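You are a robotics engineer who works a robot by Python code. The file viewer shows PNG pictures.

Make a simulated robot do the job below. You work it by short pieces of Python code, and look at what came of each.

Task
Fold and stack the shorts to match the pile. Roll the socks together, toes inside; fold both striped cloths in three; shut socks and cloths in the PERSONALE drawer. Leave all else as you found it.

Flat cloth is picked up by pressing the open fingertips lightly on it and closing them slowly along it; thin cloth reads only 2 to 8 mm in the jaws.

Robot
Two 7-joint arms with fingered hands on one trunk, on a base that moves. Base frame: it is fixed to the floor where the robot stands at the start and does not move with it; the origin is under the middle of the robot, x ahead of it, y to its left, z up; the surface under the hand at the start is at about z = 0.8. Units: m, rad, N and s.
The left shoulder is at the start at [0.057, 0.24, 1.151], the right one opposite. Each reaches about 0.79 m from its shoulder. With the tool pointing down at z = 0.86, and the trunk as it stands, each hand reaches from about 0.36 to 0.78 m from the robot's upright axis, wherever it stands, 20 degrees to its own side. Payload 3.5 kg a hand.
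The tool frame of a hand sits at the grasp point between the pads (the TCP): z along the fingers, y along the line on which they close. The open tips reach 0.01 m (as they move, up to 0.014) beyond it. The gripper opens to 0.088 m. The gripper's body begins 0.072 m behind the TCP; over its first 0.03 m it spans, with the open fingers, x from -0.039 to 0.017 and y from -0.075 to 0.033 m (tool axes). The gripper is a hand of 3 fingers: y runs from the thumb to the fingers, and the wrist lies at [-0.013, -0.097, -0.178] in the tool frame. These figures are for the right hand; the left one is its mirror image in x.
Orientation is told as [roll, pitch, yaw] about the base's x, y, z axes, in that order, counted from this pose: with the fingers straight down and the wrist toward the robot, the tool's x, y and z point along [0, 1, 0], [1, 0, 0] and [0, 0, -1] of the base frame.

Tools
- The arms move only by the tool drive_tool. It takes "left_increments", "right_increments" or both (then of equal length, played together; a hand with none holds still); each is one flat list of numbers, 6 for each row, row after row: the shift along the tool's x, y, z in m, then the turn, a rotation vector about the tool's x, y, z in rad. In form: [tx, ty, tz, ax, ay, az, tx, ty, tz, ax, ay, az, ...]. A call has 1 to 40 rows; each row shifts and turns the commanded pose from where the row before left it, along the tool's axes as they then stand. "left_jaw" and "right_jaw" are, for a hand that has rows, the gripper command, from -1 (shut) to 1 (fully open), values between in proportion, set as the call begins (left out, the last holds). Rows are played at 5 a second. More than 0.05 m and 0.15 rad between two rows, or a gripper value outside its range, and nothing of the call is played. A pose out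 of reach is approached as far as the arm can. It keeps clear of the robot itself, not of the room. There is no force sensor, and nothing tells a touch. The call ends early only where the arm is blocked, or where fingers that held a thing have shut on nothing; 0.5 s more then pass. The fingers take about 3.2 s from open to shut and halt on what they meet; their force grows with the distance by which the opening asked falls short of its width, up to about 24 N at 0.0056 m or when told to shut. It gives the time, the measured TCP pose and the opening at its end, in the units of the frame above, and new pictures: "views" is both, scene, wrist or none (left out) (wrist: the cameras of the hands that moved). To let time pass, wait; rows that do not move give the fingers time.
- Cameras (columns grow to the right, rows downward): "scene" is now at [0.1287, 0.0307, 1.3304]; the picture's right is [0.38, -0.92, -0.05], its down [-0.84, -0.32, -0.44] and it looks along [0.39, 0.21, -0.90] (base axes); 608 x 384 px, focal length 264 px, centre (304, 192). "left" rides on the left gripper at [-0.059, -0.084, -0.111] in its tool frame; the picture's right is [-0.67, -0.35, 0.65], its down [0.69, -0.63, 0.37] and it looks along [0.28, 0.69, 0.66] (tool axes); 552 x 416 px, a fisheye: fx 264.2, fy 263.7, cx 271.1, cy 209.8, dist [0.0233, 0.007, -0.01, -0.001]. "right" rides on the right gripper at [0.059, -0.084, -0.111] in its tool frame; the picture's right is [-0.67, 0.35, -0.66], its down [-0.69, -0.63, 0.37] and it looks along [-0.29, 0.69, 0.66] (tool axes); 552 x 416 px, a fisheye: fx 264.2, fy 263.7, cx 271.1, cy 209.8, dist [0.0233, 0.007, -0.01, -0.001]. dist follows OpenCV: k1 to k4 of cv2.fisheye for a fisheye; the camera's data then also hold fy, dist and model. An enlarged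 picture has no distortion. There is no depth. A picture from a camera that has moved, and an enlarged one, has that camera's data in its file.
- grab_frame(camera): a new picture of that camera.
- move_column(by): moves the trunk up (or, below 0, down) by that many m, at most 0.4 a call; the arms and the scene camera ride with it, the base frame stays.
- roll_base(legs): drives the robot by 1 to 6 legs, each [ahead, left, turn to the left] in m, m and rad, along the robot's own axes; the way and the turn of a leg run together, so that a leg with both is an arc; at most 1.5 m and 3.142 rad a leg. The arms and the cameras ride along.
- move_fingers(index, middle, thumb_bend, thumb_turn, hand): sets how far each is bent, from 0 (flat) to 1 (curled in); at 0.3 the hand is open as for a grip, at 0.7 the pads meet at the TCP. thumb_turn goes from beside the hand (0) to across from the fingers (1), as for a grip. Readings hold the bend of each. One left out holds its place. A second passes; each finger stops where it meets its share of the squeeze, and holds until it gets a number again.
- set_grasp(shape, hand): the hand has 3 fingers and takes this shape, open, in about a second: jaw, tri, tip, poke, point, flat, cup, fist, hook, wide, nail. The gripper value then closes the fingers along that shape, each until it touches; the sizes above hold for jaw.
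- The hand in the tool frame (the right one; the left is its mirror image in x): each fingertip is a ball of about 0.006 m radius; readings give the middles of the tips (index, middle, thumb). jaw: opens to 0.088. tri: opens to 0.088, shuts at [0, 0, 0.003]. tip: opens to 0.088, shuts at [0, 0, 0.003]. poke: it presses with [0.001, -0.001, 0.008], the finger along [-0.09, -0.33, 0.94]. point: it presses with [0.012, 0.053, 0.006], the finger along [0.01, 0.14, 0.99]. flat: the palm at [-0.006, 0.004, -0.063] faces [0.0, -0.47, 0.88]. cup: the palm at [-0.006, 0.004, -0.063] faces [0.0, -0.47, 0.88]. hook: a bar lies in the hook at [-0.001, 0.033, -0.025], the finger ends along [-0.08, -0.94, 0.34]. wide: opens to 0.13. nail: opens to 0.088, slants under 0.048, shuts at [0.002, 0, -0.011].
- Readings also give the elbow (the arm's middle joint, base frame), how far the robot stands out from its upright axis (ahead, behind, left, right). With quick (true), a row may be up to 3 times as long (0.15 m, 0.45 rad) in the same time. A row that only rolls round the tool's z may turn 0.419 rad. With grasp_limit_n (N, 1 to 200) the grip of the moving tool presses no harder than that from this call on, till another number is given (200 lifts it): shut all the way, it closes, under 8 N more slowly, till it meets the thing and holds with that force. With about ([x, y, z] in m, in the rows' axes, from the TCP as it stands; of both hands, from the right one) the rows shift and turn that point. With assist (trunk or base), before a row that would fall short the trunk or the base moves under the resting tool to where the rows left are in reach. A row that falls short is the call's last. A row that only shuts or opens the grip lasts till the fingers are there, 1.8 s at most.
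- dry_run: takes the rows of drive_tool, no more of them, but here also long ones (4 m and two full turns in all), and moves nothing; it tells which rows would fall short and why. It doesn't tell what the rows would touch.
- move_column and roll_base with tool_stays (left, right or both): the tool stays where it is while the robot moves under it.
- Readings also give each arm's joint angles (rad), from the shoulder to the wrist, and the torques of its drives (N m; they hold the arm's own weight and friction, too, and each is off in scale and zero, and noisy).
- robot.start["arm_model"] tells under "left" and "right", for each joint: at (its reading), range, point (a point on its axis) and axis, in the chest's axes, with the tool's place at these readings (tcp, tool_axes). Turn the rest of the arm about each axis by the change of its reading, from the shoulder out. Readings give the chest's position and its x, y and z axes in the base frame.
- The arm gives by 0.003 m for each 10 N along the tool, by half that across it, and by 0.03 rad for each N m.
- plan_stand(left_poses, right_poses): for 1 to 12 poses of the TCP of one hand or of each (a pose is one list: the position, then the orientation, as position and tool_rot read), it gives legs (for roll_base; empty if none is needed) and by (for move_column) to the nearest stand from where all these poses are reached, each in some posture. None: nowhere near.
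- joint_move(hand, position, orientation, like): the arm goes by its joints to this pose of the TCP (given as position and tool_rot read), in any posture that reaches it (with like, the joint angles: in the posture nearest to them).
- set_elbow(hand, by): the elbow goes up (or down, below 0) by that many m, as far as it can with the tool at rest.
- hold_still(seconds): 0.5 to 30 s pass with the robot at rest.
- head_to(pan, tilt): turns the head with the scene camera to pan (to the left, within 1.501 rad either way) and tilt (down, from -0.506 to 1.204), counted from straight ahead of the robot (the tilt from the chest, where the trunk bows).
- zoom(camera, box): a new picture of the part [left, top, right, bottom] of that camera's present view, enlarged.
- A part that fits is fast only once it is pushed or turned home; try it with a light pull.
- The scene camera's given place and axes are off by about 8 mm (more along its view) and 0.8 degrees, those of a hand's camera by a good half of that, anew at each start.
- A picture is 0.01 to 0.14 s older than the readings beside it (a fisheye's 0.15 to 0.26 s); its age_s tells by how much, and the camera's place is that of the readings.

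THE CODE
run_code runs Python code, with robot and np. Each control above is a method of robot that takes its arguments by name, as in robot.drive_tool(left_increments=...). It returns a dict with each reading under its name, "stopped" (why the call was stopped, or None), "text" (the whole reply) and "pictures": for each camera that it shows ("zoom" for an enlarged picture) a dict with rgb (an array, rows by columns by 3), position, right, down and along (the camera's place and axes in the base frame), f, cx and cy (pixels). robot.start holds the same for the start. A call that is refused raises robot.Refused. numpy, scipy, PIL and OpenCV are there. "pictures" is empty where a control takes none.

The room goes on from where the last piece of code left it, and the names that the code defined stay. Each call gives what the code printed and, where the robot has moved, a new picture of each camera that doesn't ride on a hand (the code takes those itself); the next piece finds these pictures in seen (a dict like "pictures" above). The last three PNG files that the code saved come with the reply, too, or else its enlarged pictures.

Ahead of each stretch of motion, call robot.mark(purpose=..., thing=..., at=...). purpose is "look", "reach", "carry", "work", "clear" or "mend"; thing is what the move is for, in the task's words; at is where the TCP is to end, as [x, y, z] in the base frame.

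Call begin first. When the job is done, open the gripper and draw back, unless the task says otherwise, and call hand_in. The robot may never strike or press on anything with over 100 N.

Request:
begin()

```text
The code runs in /workdir/runs/start0.
time: 0.0
left_position: [0.4584, 0.3239, 0.933]
left_tool_rot: [-0.002, -0.002, 0.002]
left_grip_width: 0.0876
left_shape: jaw
left_bend: [0.3, 0.3, 0.3, 0.97]
left_fingertips: [[-0.0053, 0.0489, 0.0021], [0.0095, 0.0499, 0.0034], [0.0003, -0.0502, 0.0011]]
left_joint angles: [0.351, 1.045, -0.068, 2.199, 1.36, -1.782, 1.216]
left_joint torques: [6.91, 7.64, 4.08, 2.34, -0.22, 0.13, -0.03]
left_elbow: [0.142, 0.493, 1.008]
right_position: [0.5386, -0.0534, 0.933]
right_tool_rot: [-0.002, 0.0, 0.0]
right_grip_width: 0.0876
right_shape: jaw
right_bend: [0.3, 0.3, 0.3, 0.97]
right_fingertips: [[0.0051, 0.0487, 0.002], [-0.0092, 0.0506, 0.0034], [0.0001, -0.0497, 0.0012]]
right_joint angles: [1.887, 0.747, -1.822, 1.817, -2.466, 1.241, -1.759]
right_joint torques: [13.63, 5.35, 5.89, -0.65, -0.41, -0.19, 0.06]
right_elbow: [0.356, -0.309, 1.244]
trunk travel left (down, up): [-0.231, 0.223]
robot x, y, heading: [-0.0008, -0.0022, -0.004]
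stands out: [0.6, 0.23, 0.57, 0.38]
chest position: [0.0135, 0.0012, 1.1544]
chest axes: [[0.9908, -0.0001, -0.1355], [0.0, 1.0, -0.001], [0.1355, 0.001, 0.9908]]
head pan, tilt: [0.394, 0.99]
at 0 s; pictures: scene
```

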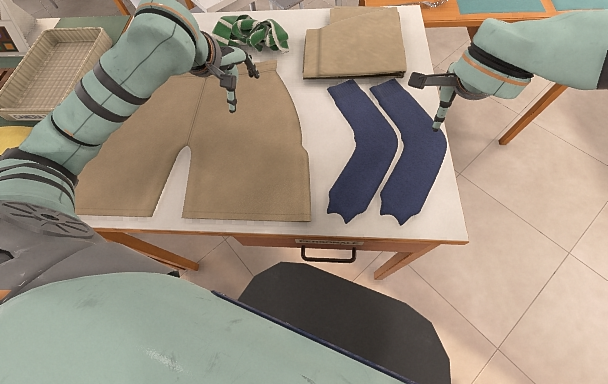

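```python
import json
from PIL import Image
print(robot.start.keys())
print(robot.start['text'])
print(robot.start['arm_model'])
p=robot.start['pictures']['scene']
print({k:v for k,v in p.items() if k!='rgb'})
def save(p,name,scale=1):
    im=Image.fromarray(p['rgb'])
    if scale!=1: im=im.resize((int(im.width*scale),int(im.height*scale)),Image.LANCZOS)
    im.save(name)
r=robot.grab_frame(camera='left'); pl=r['pictures']['left']; save(pl,'l.png',2)
r=robot.grab_frame(camera='right'); pr=r['pictures']['right']; save(pr,'r.png',2)
r=robot.zoom(camera='scene',box=[0,0,608,384]); save(r['pictures']['zoom'],'z.png'); print(r['text']); print(r['pictures']['zoom']['rgb'].shape)
```

```text
dict_keys(['stopped', 'text', 'time', 'left_position', 'left_tool_rot', 'left_grip_width', 'left_shape', 'left_bend', 'left_fingertips', 'left_joint angles', 'left_joint torques', 'left_elbow', 'right_position', 'right_tool_rot', 'right_grip_width', 'right_shape', 'right_bend', 'right_fingertips', 'right_joint angles', 'right_joint torques', 'right_elbow', 'trunk travel left (down, up)', 'robot x, y, heading', 'stands out', 'chest position', 'chest axes', 'head pan, tilt', 'pictures', 'arm_model'])
time: 0.0
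left_position: [0.4584, 0.3239, 0.933]
left_tool_rot: [-0.002, -0.002, 0.002]
left_grip_width: 0.0876
left_shape: jaw
left_bend: [0.3, 0.3, 0.3, 0.97]
left_fingertips: [[-0.0053, 0.0489, 0.0021], [0.0095, 0.0499, 0.0034], [0.0003, -0.0502, 0.0011]]
left_joint angles: [0.351, 1.045, -0.068, 2.199, 1.36, -1.782, 1.216]
left_joint torques: [6.91, 7.64, 4.08, 2.34, -0.22, 0.13, -0.03]
left_elbow: [0.142, 0.493, 1.008]
right_position: [0.5386, -0.0534, 0.933]
right_tool_rot: [-0.002, 0.0, 0.0]
right_grip_width: 0.0876
right_shape: jaw
right_bend: [0.3, 0.3, 0.3, 0.97]
right_fingertips: [[0.0051, 0.0487, 0.002], [-0.0092, 0.0506, 0.0034], [0.0001, -0.0497, 0.0012]]
right_joint angles: [1.887, 0.747, -1.822, 1.817, -2.466, 1.241, -1.759]
right_joint torques: [13.63, 5.35, 5.89, -0.65, -0.41, -0.19, 0.06]
right_elbow: [0.356, -0.309, 1.244]
trunk travel left (down, up): [-0.231, 0.223]
robot x, y, heading: [-0.0008, -0.0022, -0.004]
stands out: [0.6, 0.23, 0.57, 0.38]
chest position: [0.0135, 0.0012, 1.1544]
chest axes: [[0.9908, -0.0001, -0.1355], [0.0, 1.0, -0.001], [0.1355, 0.001, 0.9908]]
head pan, tilt: [0.394, 0.99]
{'left': {'at': [0.34994, 1.04563, -0.06877, 2.19859, 1.35979, -1.78128, 1.21667], 'range': [[-1.15192, 2.96706], [-0.40143, 2.56563], [-2.56563, 2.56563], [0.03491, 2.51327], [-2.86234, 2.86234], [-2.86234, 2.86234], [-3.00197, 3.00197]], 'point': [[0.0363, 0.1718, 0.001], [0.0432, 0.2388, 0.0023], [0.066, 0.3159, -0.039], [0.1469, 0.4916, -0.1275], [0.2259, 0.4533, -0.0888], [0.3468, 0.3345, 0.0063], [0.3857, 0.3346, -0.0325]], 'axis': [[0.001, -0.955, -0.2965], [0.9384, -0.1015, 0.3303], [-0.2532, -0.8526, 0.4572], [0.1702, -0.5044, -0.8465], [-0.622, 0.6113, -0.4894], [-0.9274, -0.3021, -0.2207], [-0.7073, -0.0009, 0.7069]], 'slides': [False, False, False,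 False, False, False, False], 'tcp': [0.4675, 0.3219, -0.1562], 'tool_axes': [[-0.0019, 1.0, -0.0006], [0.9902, 0.0019, 0.1395], [0.1395, -0.0004, -0.9902]]}, 'right': {'at': [1.8867, 0.747, -1.8223, 1.81654, -2.46632, 1.24023, -1.75894], 'range': [[-1.15192, 2.96706], [-0.40143, 2.56563], [-2.56563, 2.56563], [0.03491, 2.51327], [-2.86234, 2.86234], [-2.86234, 2.86234], [-3.00197, 3.00197]], 'point': [[0.0364, -0.1742, 0.0007], [0.0553, -0.2339, 0.0256], [0.1326, -0.2638, 0.0615], [0.3268, -0.3102, 0.135], [0.3773, -0.2352, 0.1031], [0.4266, -0.0681, 0.0169], [0.4655, -0.0681, -0.0221]], 'axis': [[-0.0008, -0.9556, 0.2945], [0.3135, -0.2799, -0.9074], [0.8559, -0.3305, 0.3977], [-0.2013, 0.4954, 0.845], [0.2538, 0.8596, -0.4435], [-0.2491, 0.1629, -0.9547], [0.7061, 0.0004, -0.7081]], 'slides': [False, False, False, False, False, False, False], 'tcp': [0.5471, -0.0553, -0.1459], 'tool_axes': [[0.0002, 1.0, 0.0008], [0.9905, -0.0004, 0.1378], [0.1378, 0.0008, -0.9905]]}}
{'position': array([0.1287, 0.0307, 1.3304]), 'right': array([ 0.3808, -0.9232, -0.0511]), 'down': array([-0.8386, -0.3216, -0.4397]), 'along': array([ 0.3895,  0.2103, -0.8967]), 'f': 264.5, 'cx': 304.0, 'cy': 192.0, 'age_s': 0.026}
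1.00 times; it has an f, cx and cy of its own
(384, 608, 3)
at 0 s; pictures: l.png, r.png, z.png
```

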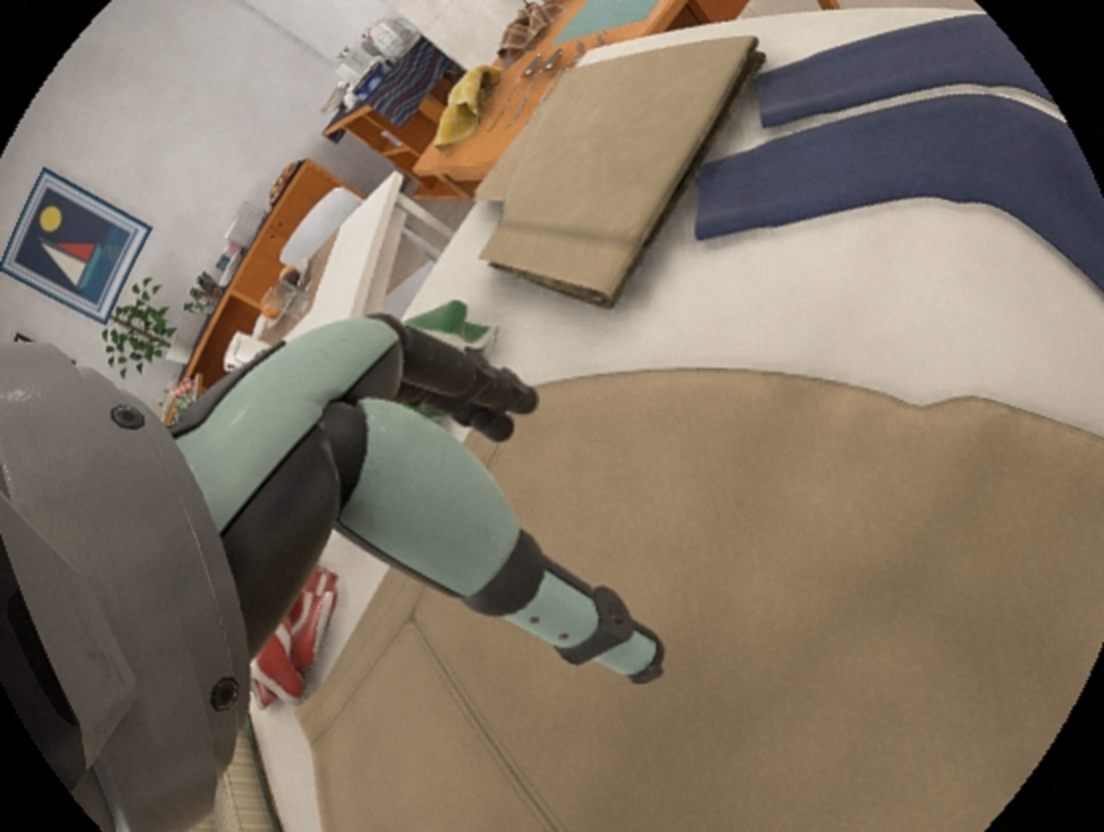

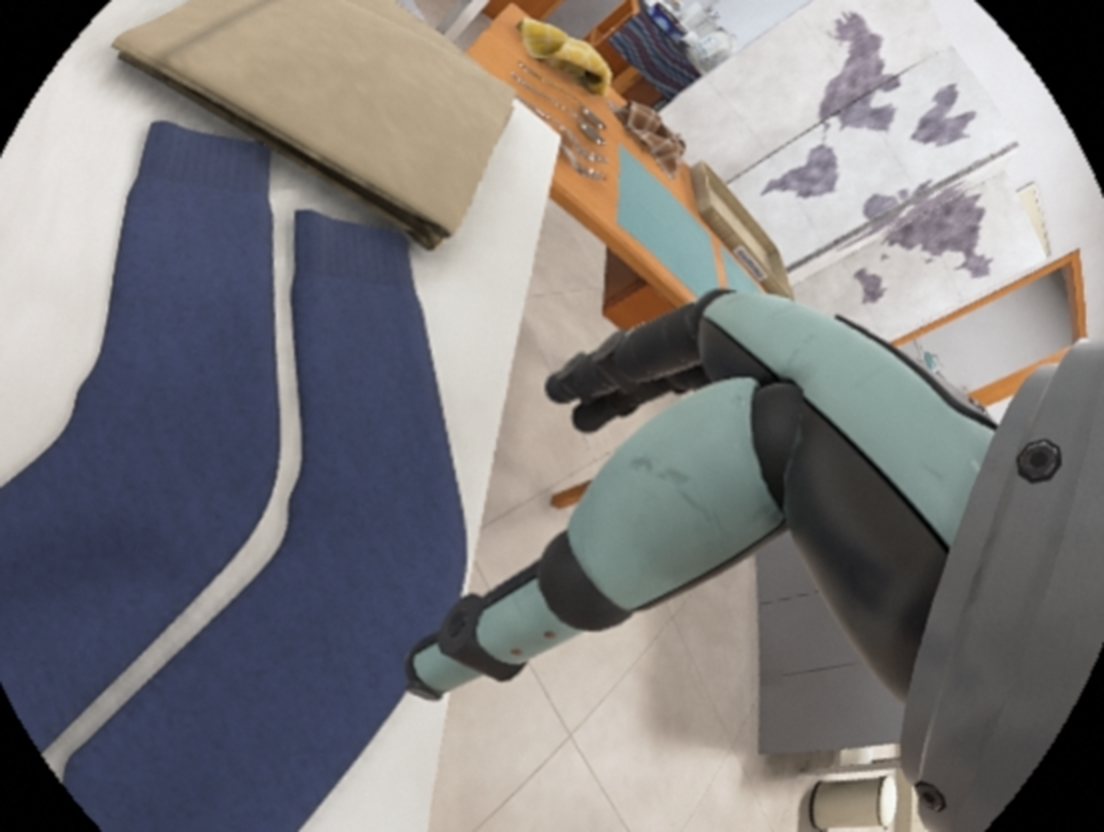

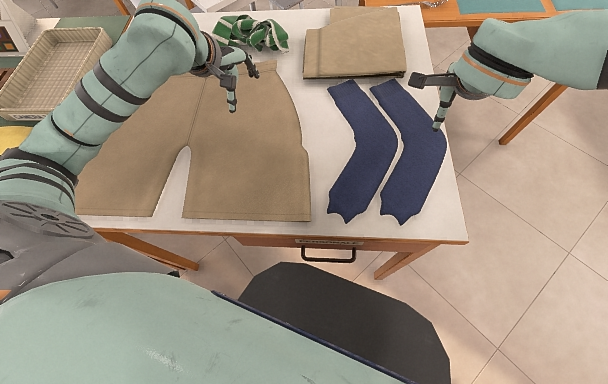

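```python
def Z(box,name,cam='scene',scale=2):
    r=robot.zoom(camera=cam,box=box); p=r['pictures']['zoom']; save(p,name,scale); return p
z1=Z([285,0,437,96],'z1.png')
z2=Z([260,210,412,306],'z2.png')
z3=Z([190,0,342,96],'z3.png')
```

```text
at 0 s; pictures: z1.png, z2.png, z3.png
```

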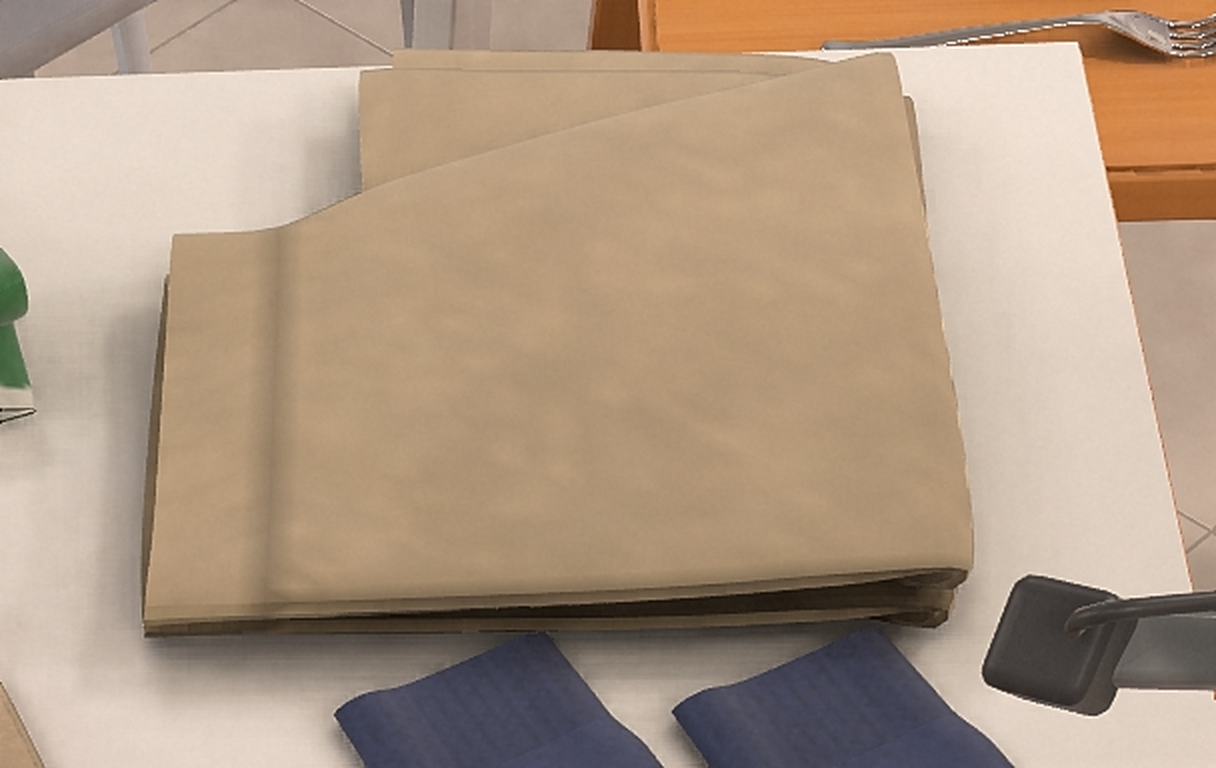

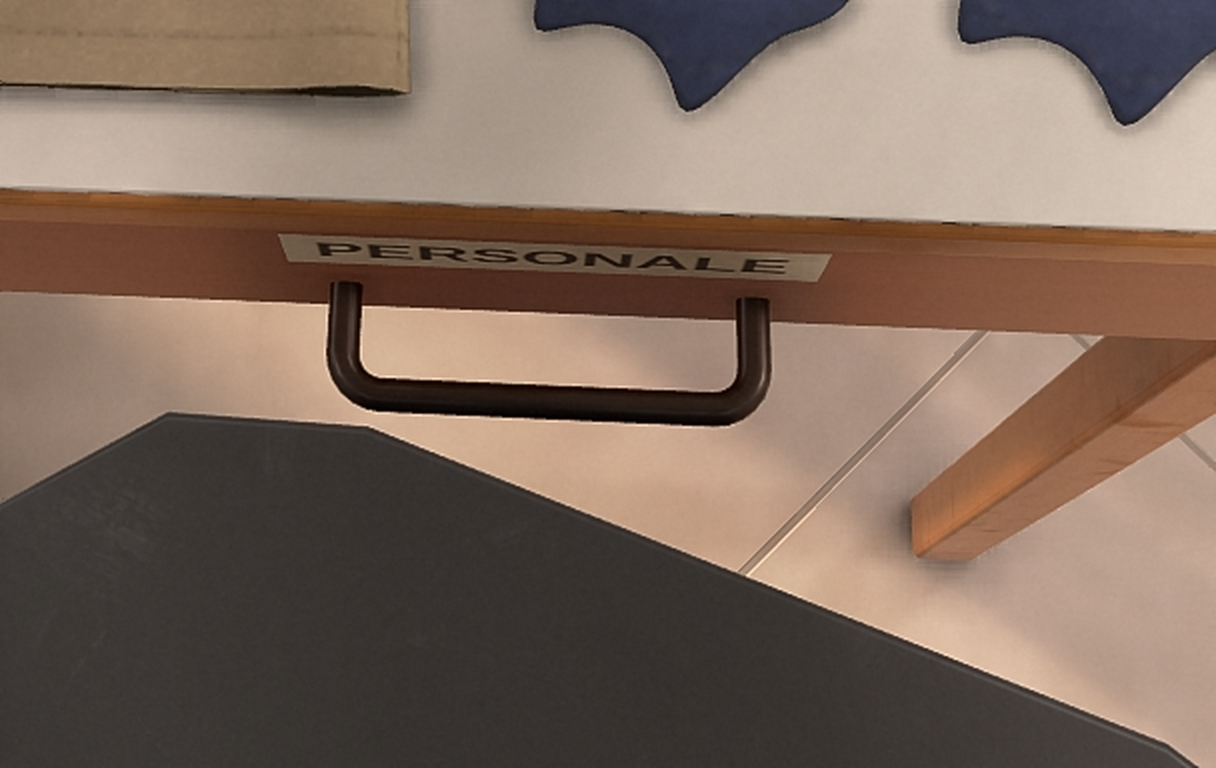

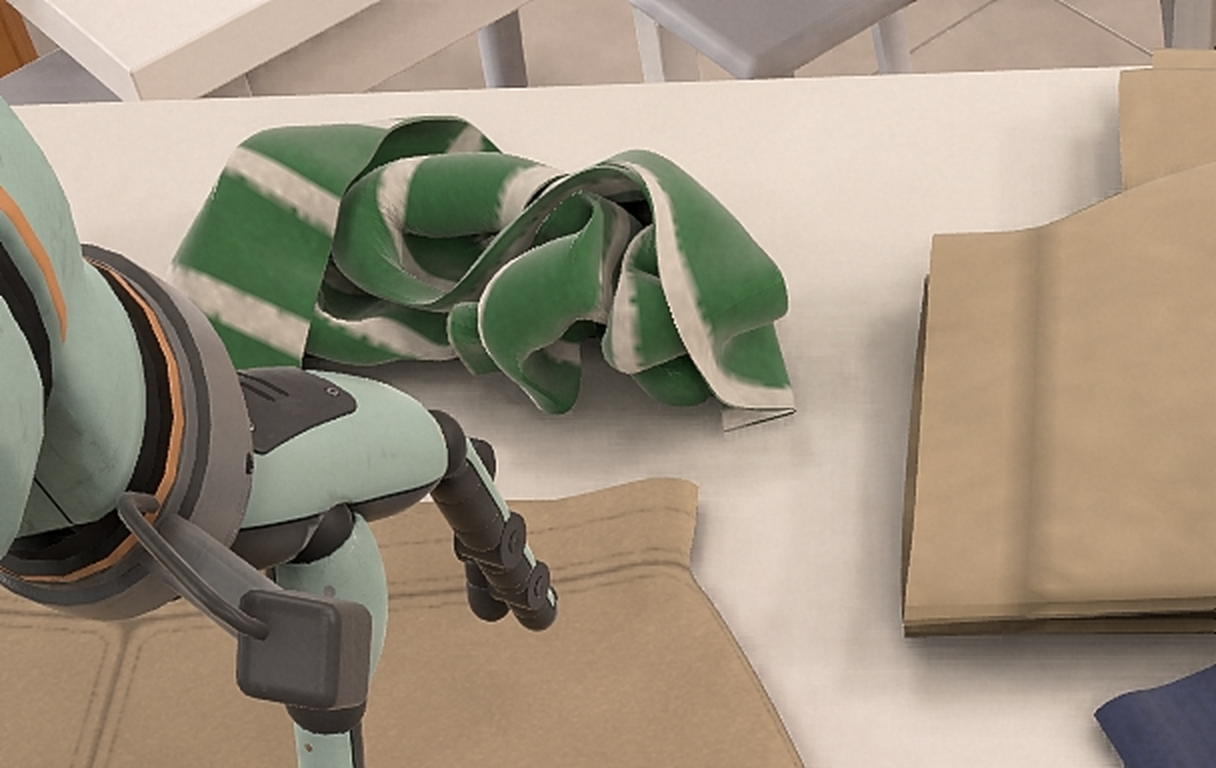

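```python
import cv2
from scipy.spatial.transform import Rotation as Rot
np.set_printoptions(precision=4,suppress=True,linewidth=160)
def ray(p,u,v):
    x=(u-p['cx'])/p['f']; y=(v-p['cy'])/p.get('fy',p['f'])
    if 'dist' in p and p.get('dist') is not None and p.get('model','')=='fisheye':
        q=cv2.fisheye.undistortPoints(np.array([[[x,y]]],float),np.eye(3),np.array(p['dist'],float))[0,0]; x,y=q
    d=np.array(p['along'])+x*np.array(p['right'])+y*np.array(p['down'])
    return d/np.linalg.norm(d)
def hit(p,u,v,z=0.8):
    d=ray(p,u,v); o=np.array(p['position']); return o+d*(z-o[2])/d[2]
def proj(p,P):
    P=np.asarray(P,float); d=P-np.array(p['position'])
    X=d@np.array(p['right']);Y=d@np.array(p['down']);Zz=d@np.array(p['along'])
    if p.get('model','')=='fisheye':
        r=np.hypot(X,Y); th=np.arctan2(r,Zz); k=p['dist']
        td=th*(1+k[0]*th**2+k[1]*th**4+k[2]*th**6+k[3]*th**8)
        s=td/np.maximum(r,1e-9)
        u=p['cx']+p['f']*X*s; v=p['cy']+p.get('fy',p['f'])*Y*s
        bad=th>1.35
    else:
        u=p['cx']+p['f']*X/Zz; v=p['cy']+p['f']*Y/Zz; bad=Zz<=0
    u=np.where(bad,-1000,u); v=np.where(bad,-1000,v)
    return np.stack([u,v],-1)
def tri(obs):
    A=np.zeros((3,3));b=np.zeros(3)
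    for p,u,v in obs:
        d=ray(p,u,v);M=np.eye(3)-np.outer(d,d);A+=M;b+=M@np.array(p['position'])
    X=np.linalg.solve(A,b)
    return X,[np.linalg.norm(np.cross(X-p['position'],ray(p,u,v))).round(4) for p,u,v in obs]
print({k:v for k,v in pl.items() if k!='rgb'})
p0=robot.start['pictures']['scene']
for n,uv in dict(nearR=(468,241),farR=(419.8,5.3),nearL=(85,225),farL=(190,13),hemR=(311,221),hemRin=(182,218),hemLin=(152,217),waistR=(277,60),crotch=(187,145)).items(): print(n,hit(p0,*uv))
# triangulate pile corner & socks
print(tri([(z1,335/2,712/2),(pl,698/2,238/2),(pr,152/2,123/2)]))
print(tri([(z1,673/2,710/2),(pl,762/2,126/2),(pr,296/2,211/2)]))
print(tri([(z1,145/2,620/2),(pl,612/2,297/2),(pr,113/2,45/2)]))
print(tri([(z1,1078/2,43/2),(pr,560/2,137/2)]))
```

```text
{'position': array([0.3739, 0.2654, 1.0433]), 'right': array([-0.3469, -0.6716, -0.6547]), 'down': array([-0.6309,  0.6836, -0.3669]), 'along': array([ 0.694 ,  0.2858, -0.6608]), 'f': 264.2, 'cx': 271.1, 'cy': 209.8, 'fy': 263.7, 'dist': array([ 0.0233,  0.007 , -0.01  , -0.001 ]), 'model': 'fisheye', 'age_s': 0.176}
nearR [ 0.3757 -0.1908  0.8   ]
farR [1.1292 0.0596 0.8   ]
nearL [0.111  0.5759 0.8   ]
farL [0.8574 0.7897 0.8   ]
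hemR [0.3011 0.1151 0.8   ]
hemRin [0.2048 0.3806 0.8   ]
hemLin [0.182  0.4453 0.8   ]
waistR [0.7357 0.3977 0.8   ]
crotch [0.3753 0.481  0.8   ]
(array([0.6376, 0.2085, 0.8179]), [np.float64(0.012), np.float64(0.0082), np.float64(0.0039)])
(array([0.6782, 0.1074, 0.8129]), [np.float64(0.0131), np.float64(0.0078), np.float64(0.0055)])
(array([0.6422, 0.276 , 0.8318]), [np.float64(0.0117), np.float64(0.0087), np.float64(0.0031)])
(array([1.2387, 0.0679, 0.7389]), [np.float64(0.0057), np.float64(0.0057)])
at 0 s; pictures: none, as the robot has not moved
```

```python
robot.mark(purpose='look',thing='table with shorts and cloths',at=[0.4584,0.3239,0.933])
r=robot.head_to(pan=0.85,tilt=0.72)
p1=r['pictures']['scene']; save(p1,'a.png',2)
print({k:v for k,v in p1.items() if k!='rgb'})
```

```text
{'position': array([0.1224, 0.0705, 1.3542]), 'right': array([ 0.7436, -0.6609, -0.101 ]), 'down': array([-0.5333, -0.4953, -0.6858]), 'along': array([ 0.4032,  0.5638, -0.7208]), 'f': 264.5, 'cx': 304.0, 'cy': 192.0, 'age_s': 0.028}
at 1 s; pictures: scene, a.png
```

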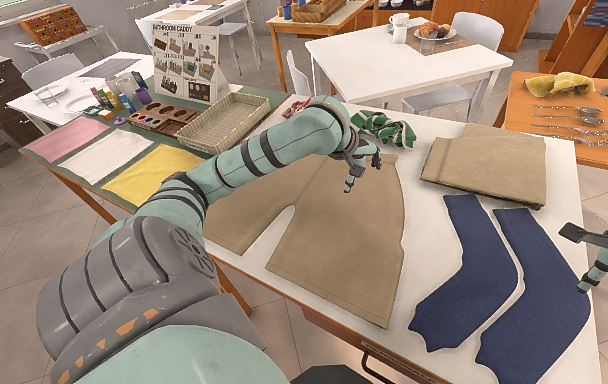

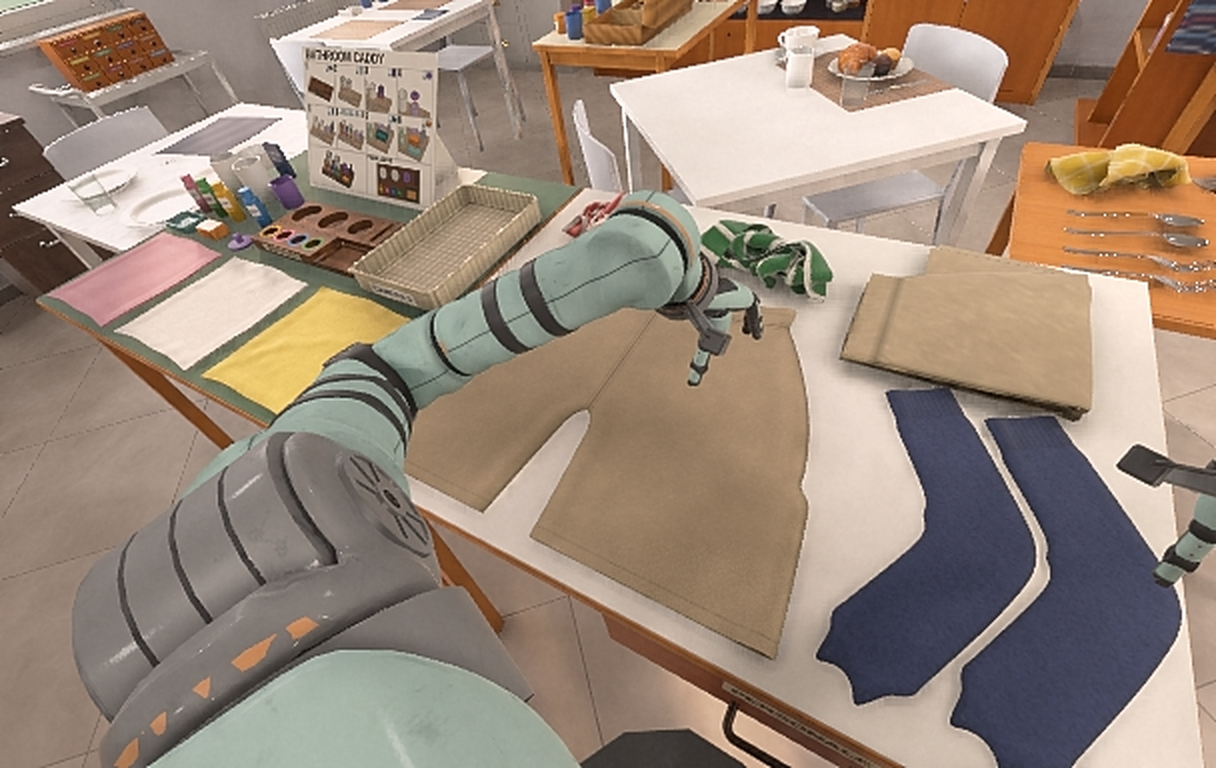

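```python
z4=Z([410,115,562,221],'z1.png')
z5=Z([225,5,395,165],'z2.png',cam='left')
z6=Z([40,0,270,140],'z3.png',cam='right')
```

```text
at 1 s; pictures: z1.png, z2.png, z3.png
```

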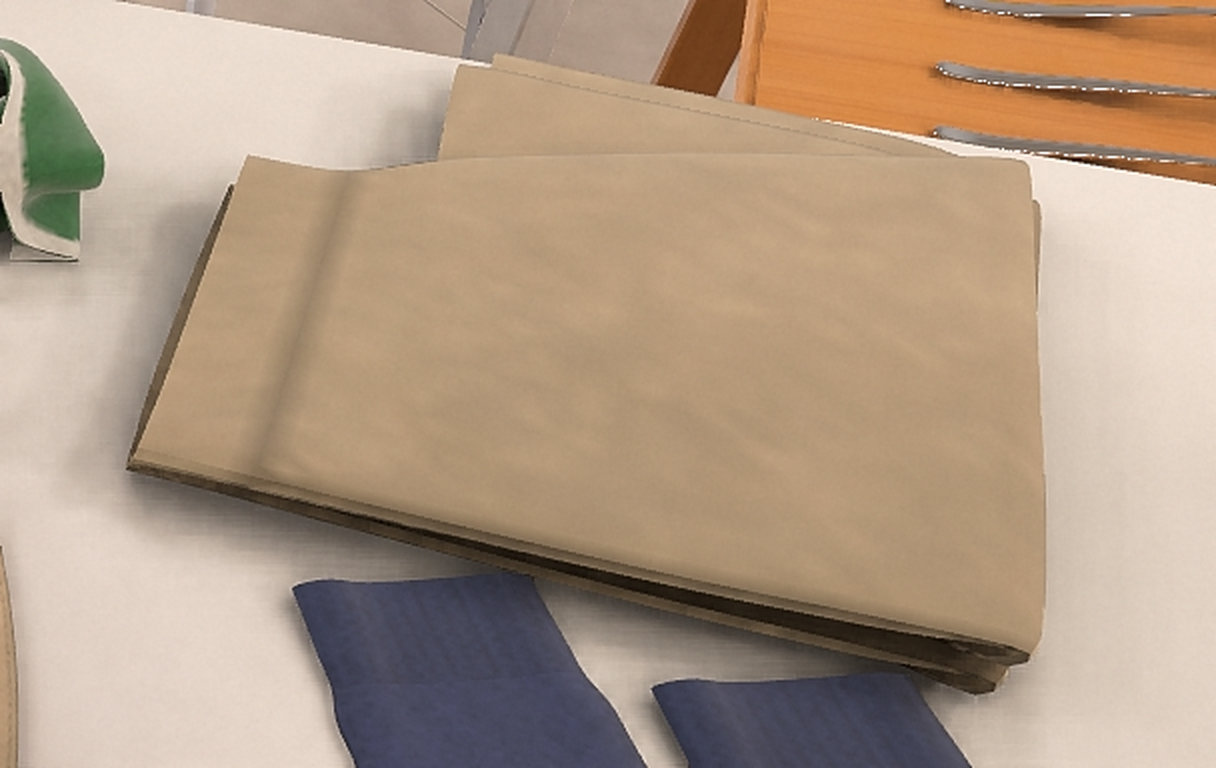

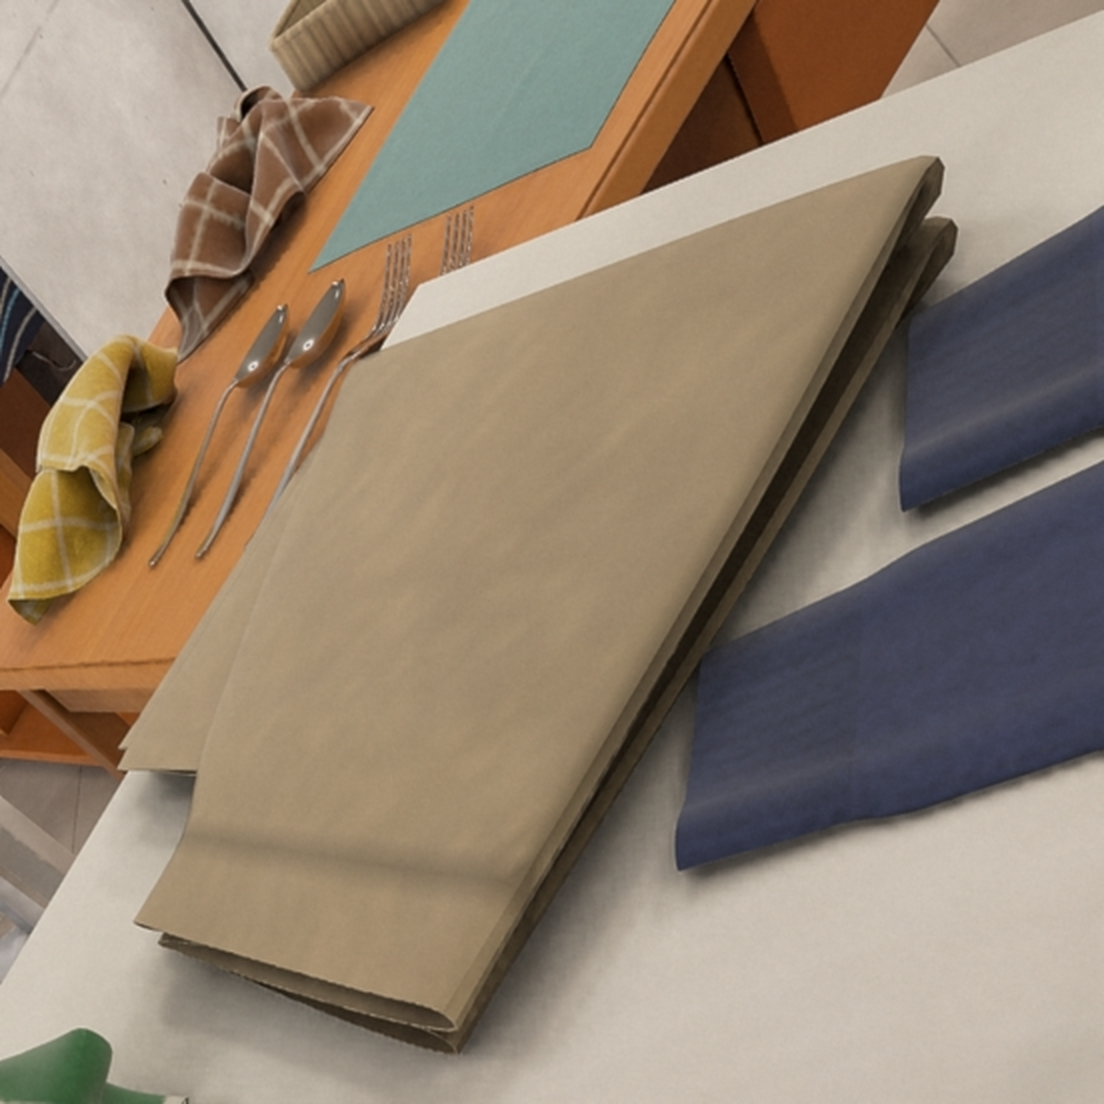

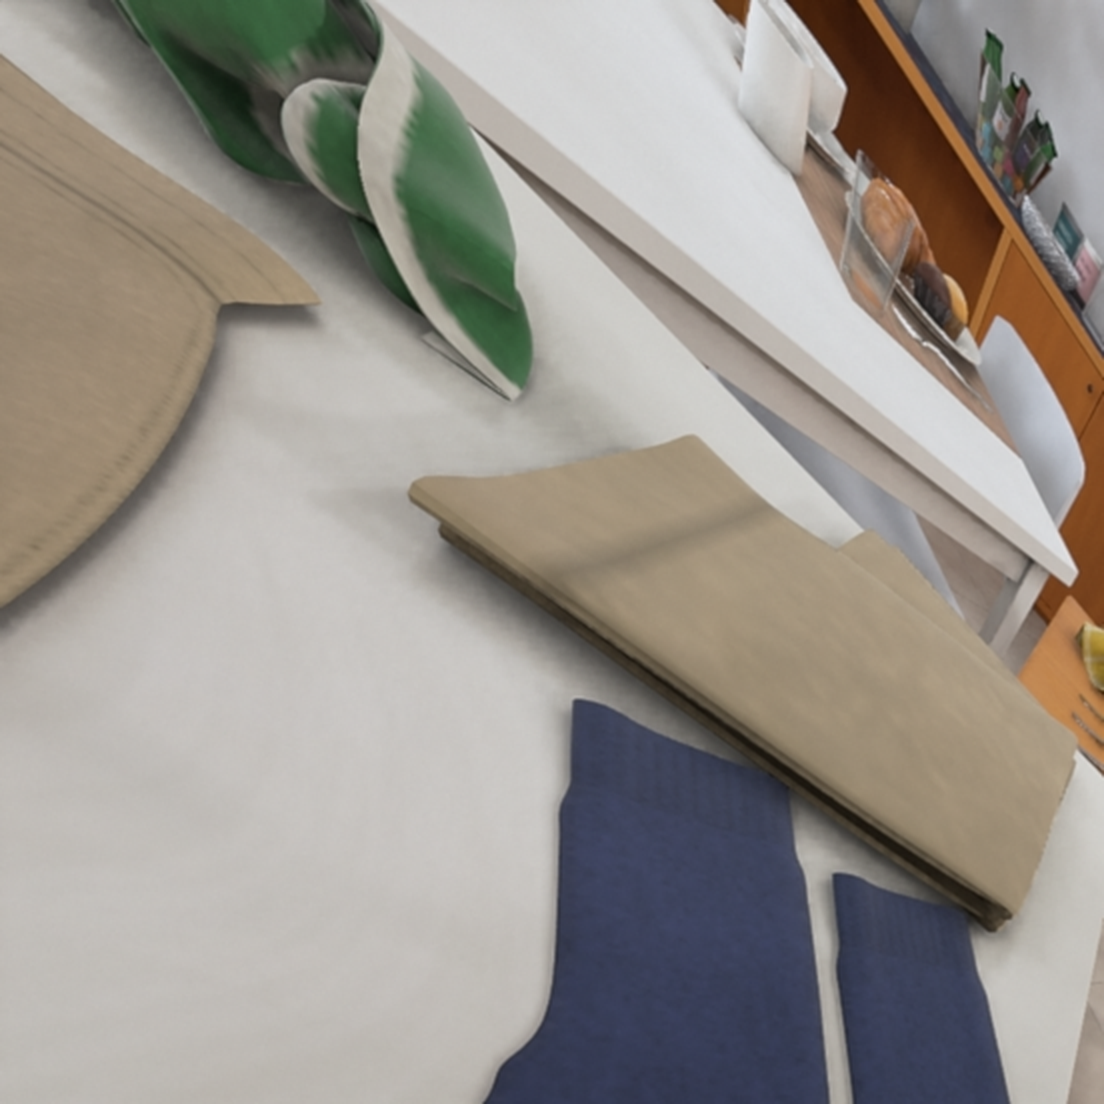

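```python
def tool_R(rpy):
    R0=np.array([[0,1,0],[1,0,0],[0,0,-1]],float).T
    return Rot.from_euler('xyz',rpy).as_matrix()@R0
def tips_world(r,h):
    R=tool_R(r[h+'_tool_rot']); return np.array(r[h+'_position'])+np.array(r[h+'_fingertips'])@R.T
st=r
def draw(p,pts,name,scale=2,rad=None):
    im=np.array(Image.fromarray(p['rgb']).resize((p['rgb'].shape[1]*scale,p['rgb'].shape[0]*scale),Image.LANCZOS))
    for P in pts:
        uv=proj(p,P)*scale
        cv2.circle(im,(int(round(uv[0])),int(round(uv[1]))),3,(255,0,0),-1)
    Image.fromarray(im).save(name)
za=robot.zoom(camera='scene',box=[320,140,420,203])['pictures']['zoom']; draw(za,tips_world(st,'left'),'z1.png')
zb=robot.zoom(camera='left',box=[220,170,390,350])['pictures']['zoom']; draw(zb,tips_world(st,'left'),'z2.png')
zc=robot.zoom(camera='right',box=[170,175,340,360])['pictures']['zoom']; draw(zc,tips_world(st,'right'),'z3.png')
print({k:v for k,v in zb.items() if k!='rgb'}); print({k:v for k,v in za.items() if k!='rgb'})
for z_,h in((za,'left'),(zb,'left'),(zc,'right')): print(proj(z_,tips_world(st,h))*2)
```

```text
{'position': array([0.3739, 0.2656, 1.0437]), 'right': array([-0.3476, -0.6721, -0.6538]), 'down': array([-0.6311,  0.6834, -0.3668]), 'along': array([ 0.6934,  0.2851, -0.6617]), 'f': 698.6, 'cx': 165.2, 'cy': 113.2, 'age_s': 0.178}
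{'position': array([0.1224, 0.0705, 1.3542]), 'right': array([ 0.7436, -0.6609, -0.101 ]), 'down': array([-0.5333, -0.4953, -0.6858]), 'along': array([ 0.4032,  0.5638, -0.7208]), 'f': 1608.0, 'cx': -97.3, 'cy': 316.6, 'age_s': 0.028}
[[688.9646 429.1558]
 [627.8359 395.8745]
 [305.6083 698.6147]]
[[265.3055 175.8077]
 [197.3396 251.7219]
 [595.9122 951.9953]]
[[717.7087 144.4208]
 [783.4924 212.2153]
 [390.0562 896.5894]]
at 1 s; pictures: z1.png, z2.png, z3.png
```

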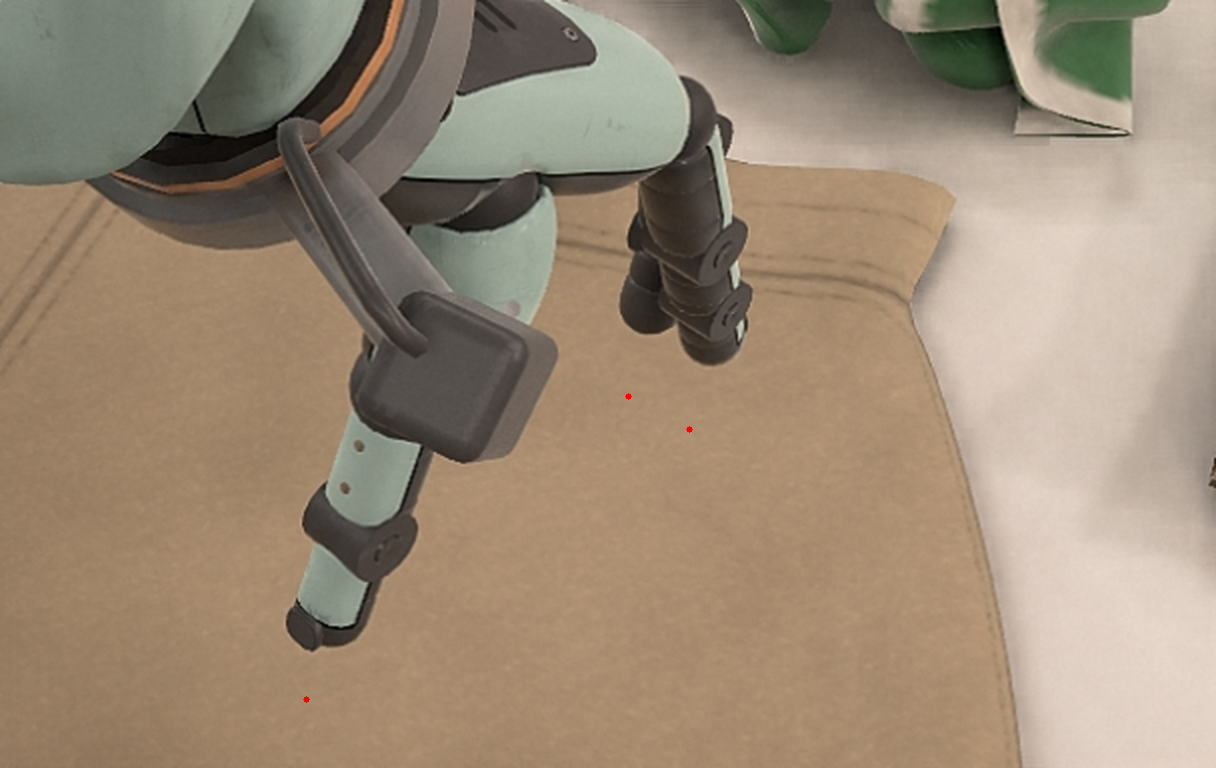

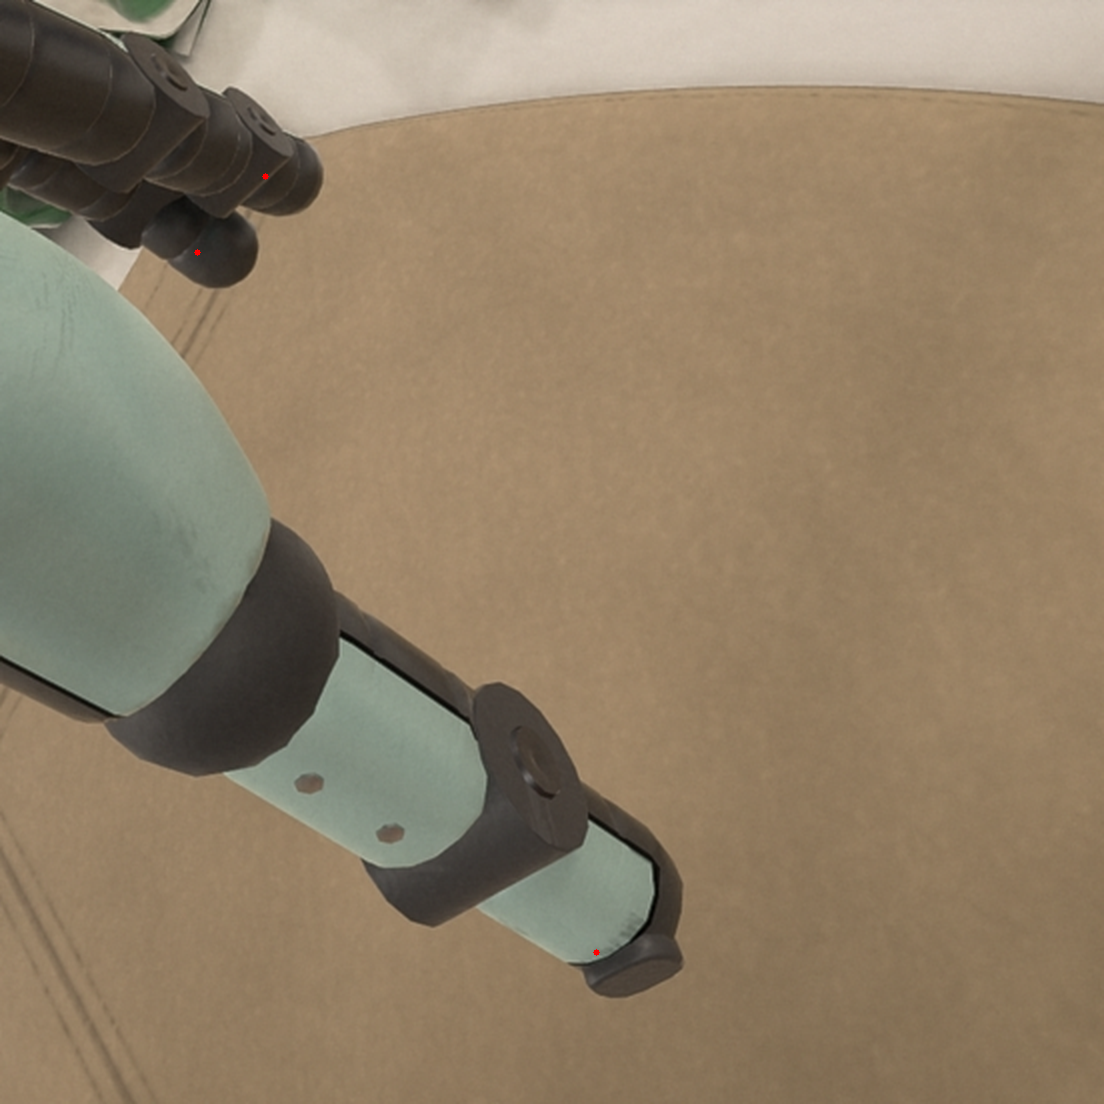

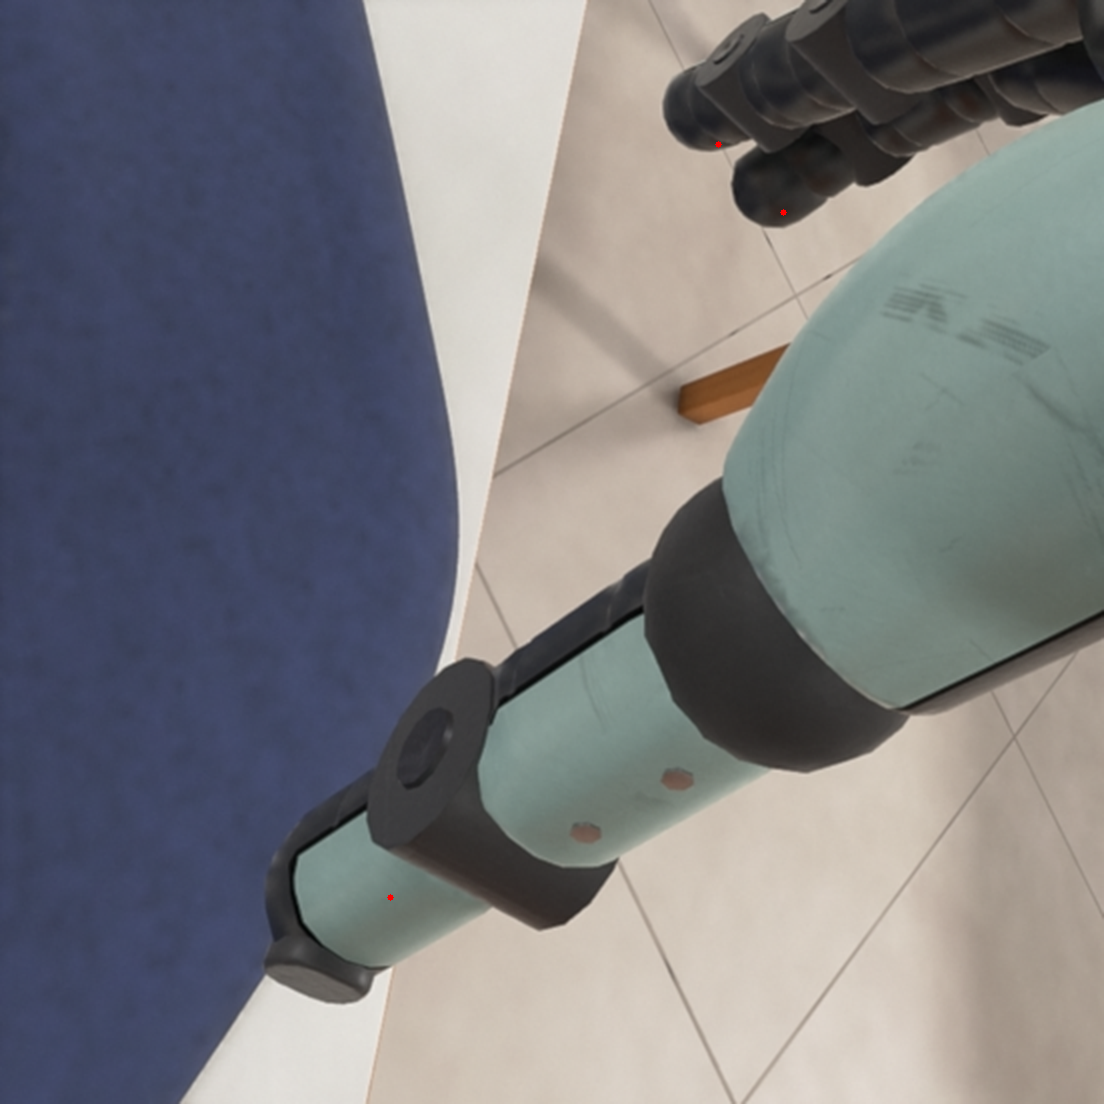

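```python
zd=robot.zoom(camera='scene',box=[508,250,608,313])['pictures']['zoom']; draw(zd,tips_world(st,'right'),'z1.png')
ze=robot.zoom(camera='scene',box=[370,250,560,370])['pictures']['zoom']; save(ze,'z2.png',2)
zf=robot.zoom(camera='scene',box=[250,75,350,138])['pictures']['zoom']; save(zf,'z3.png',2)
```

```text
at 1 s; pictures: z1.png, z2.png, z3.png
```

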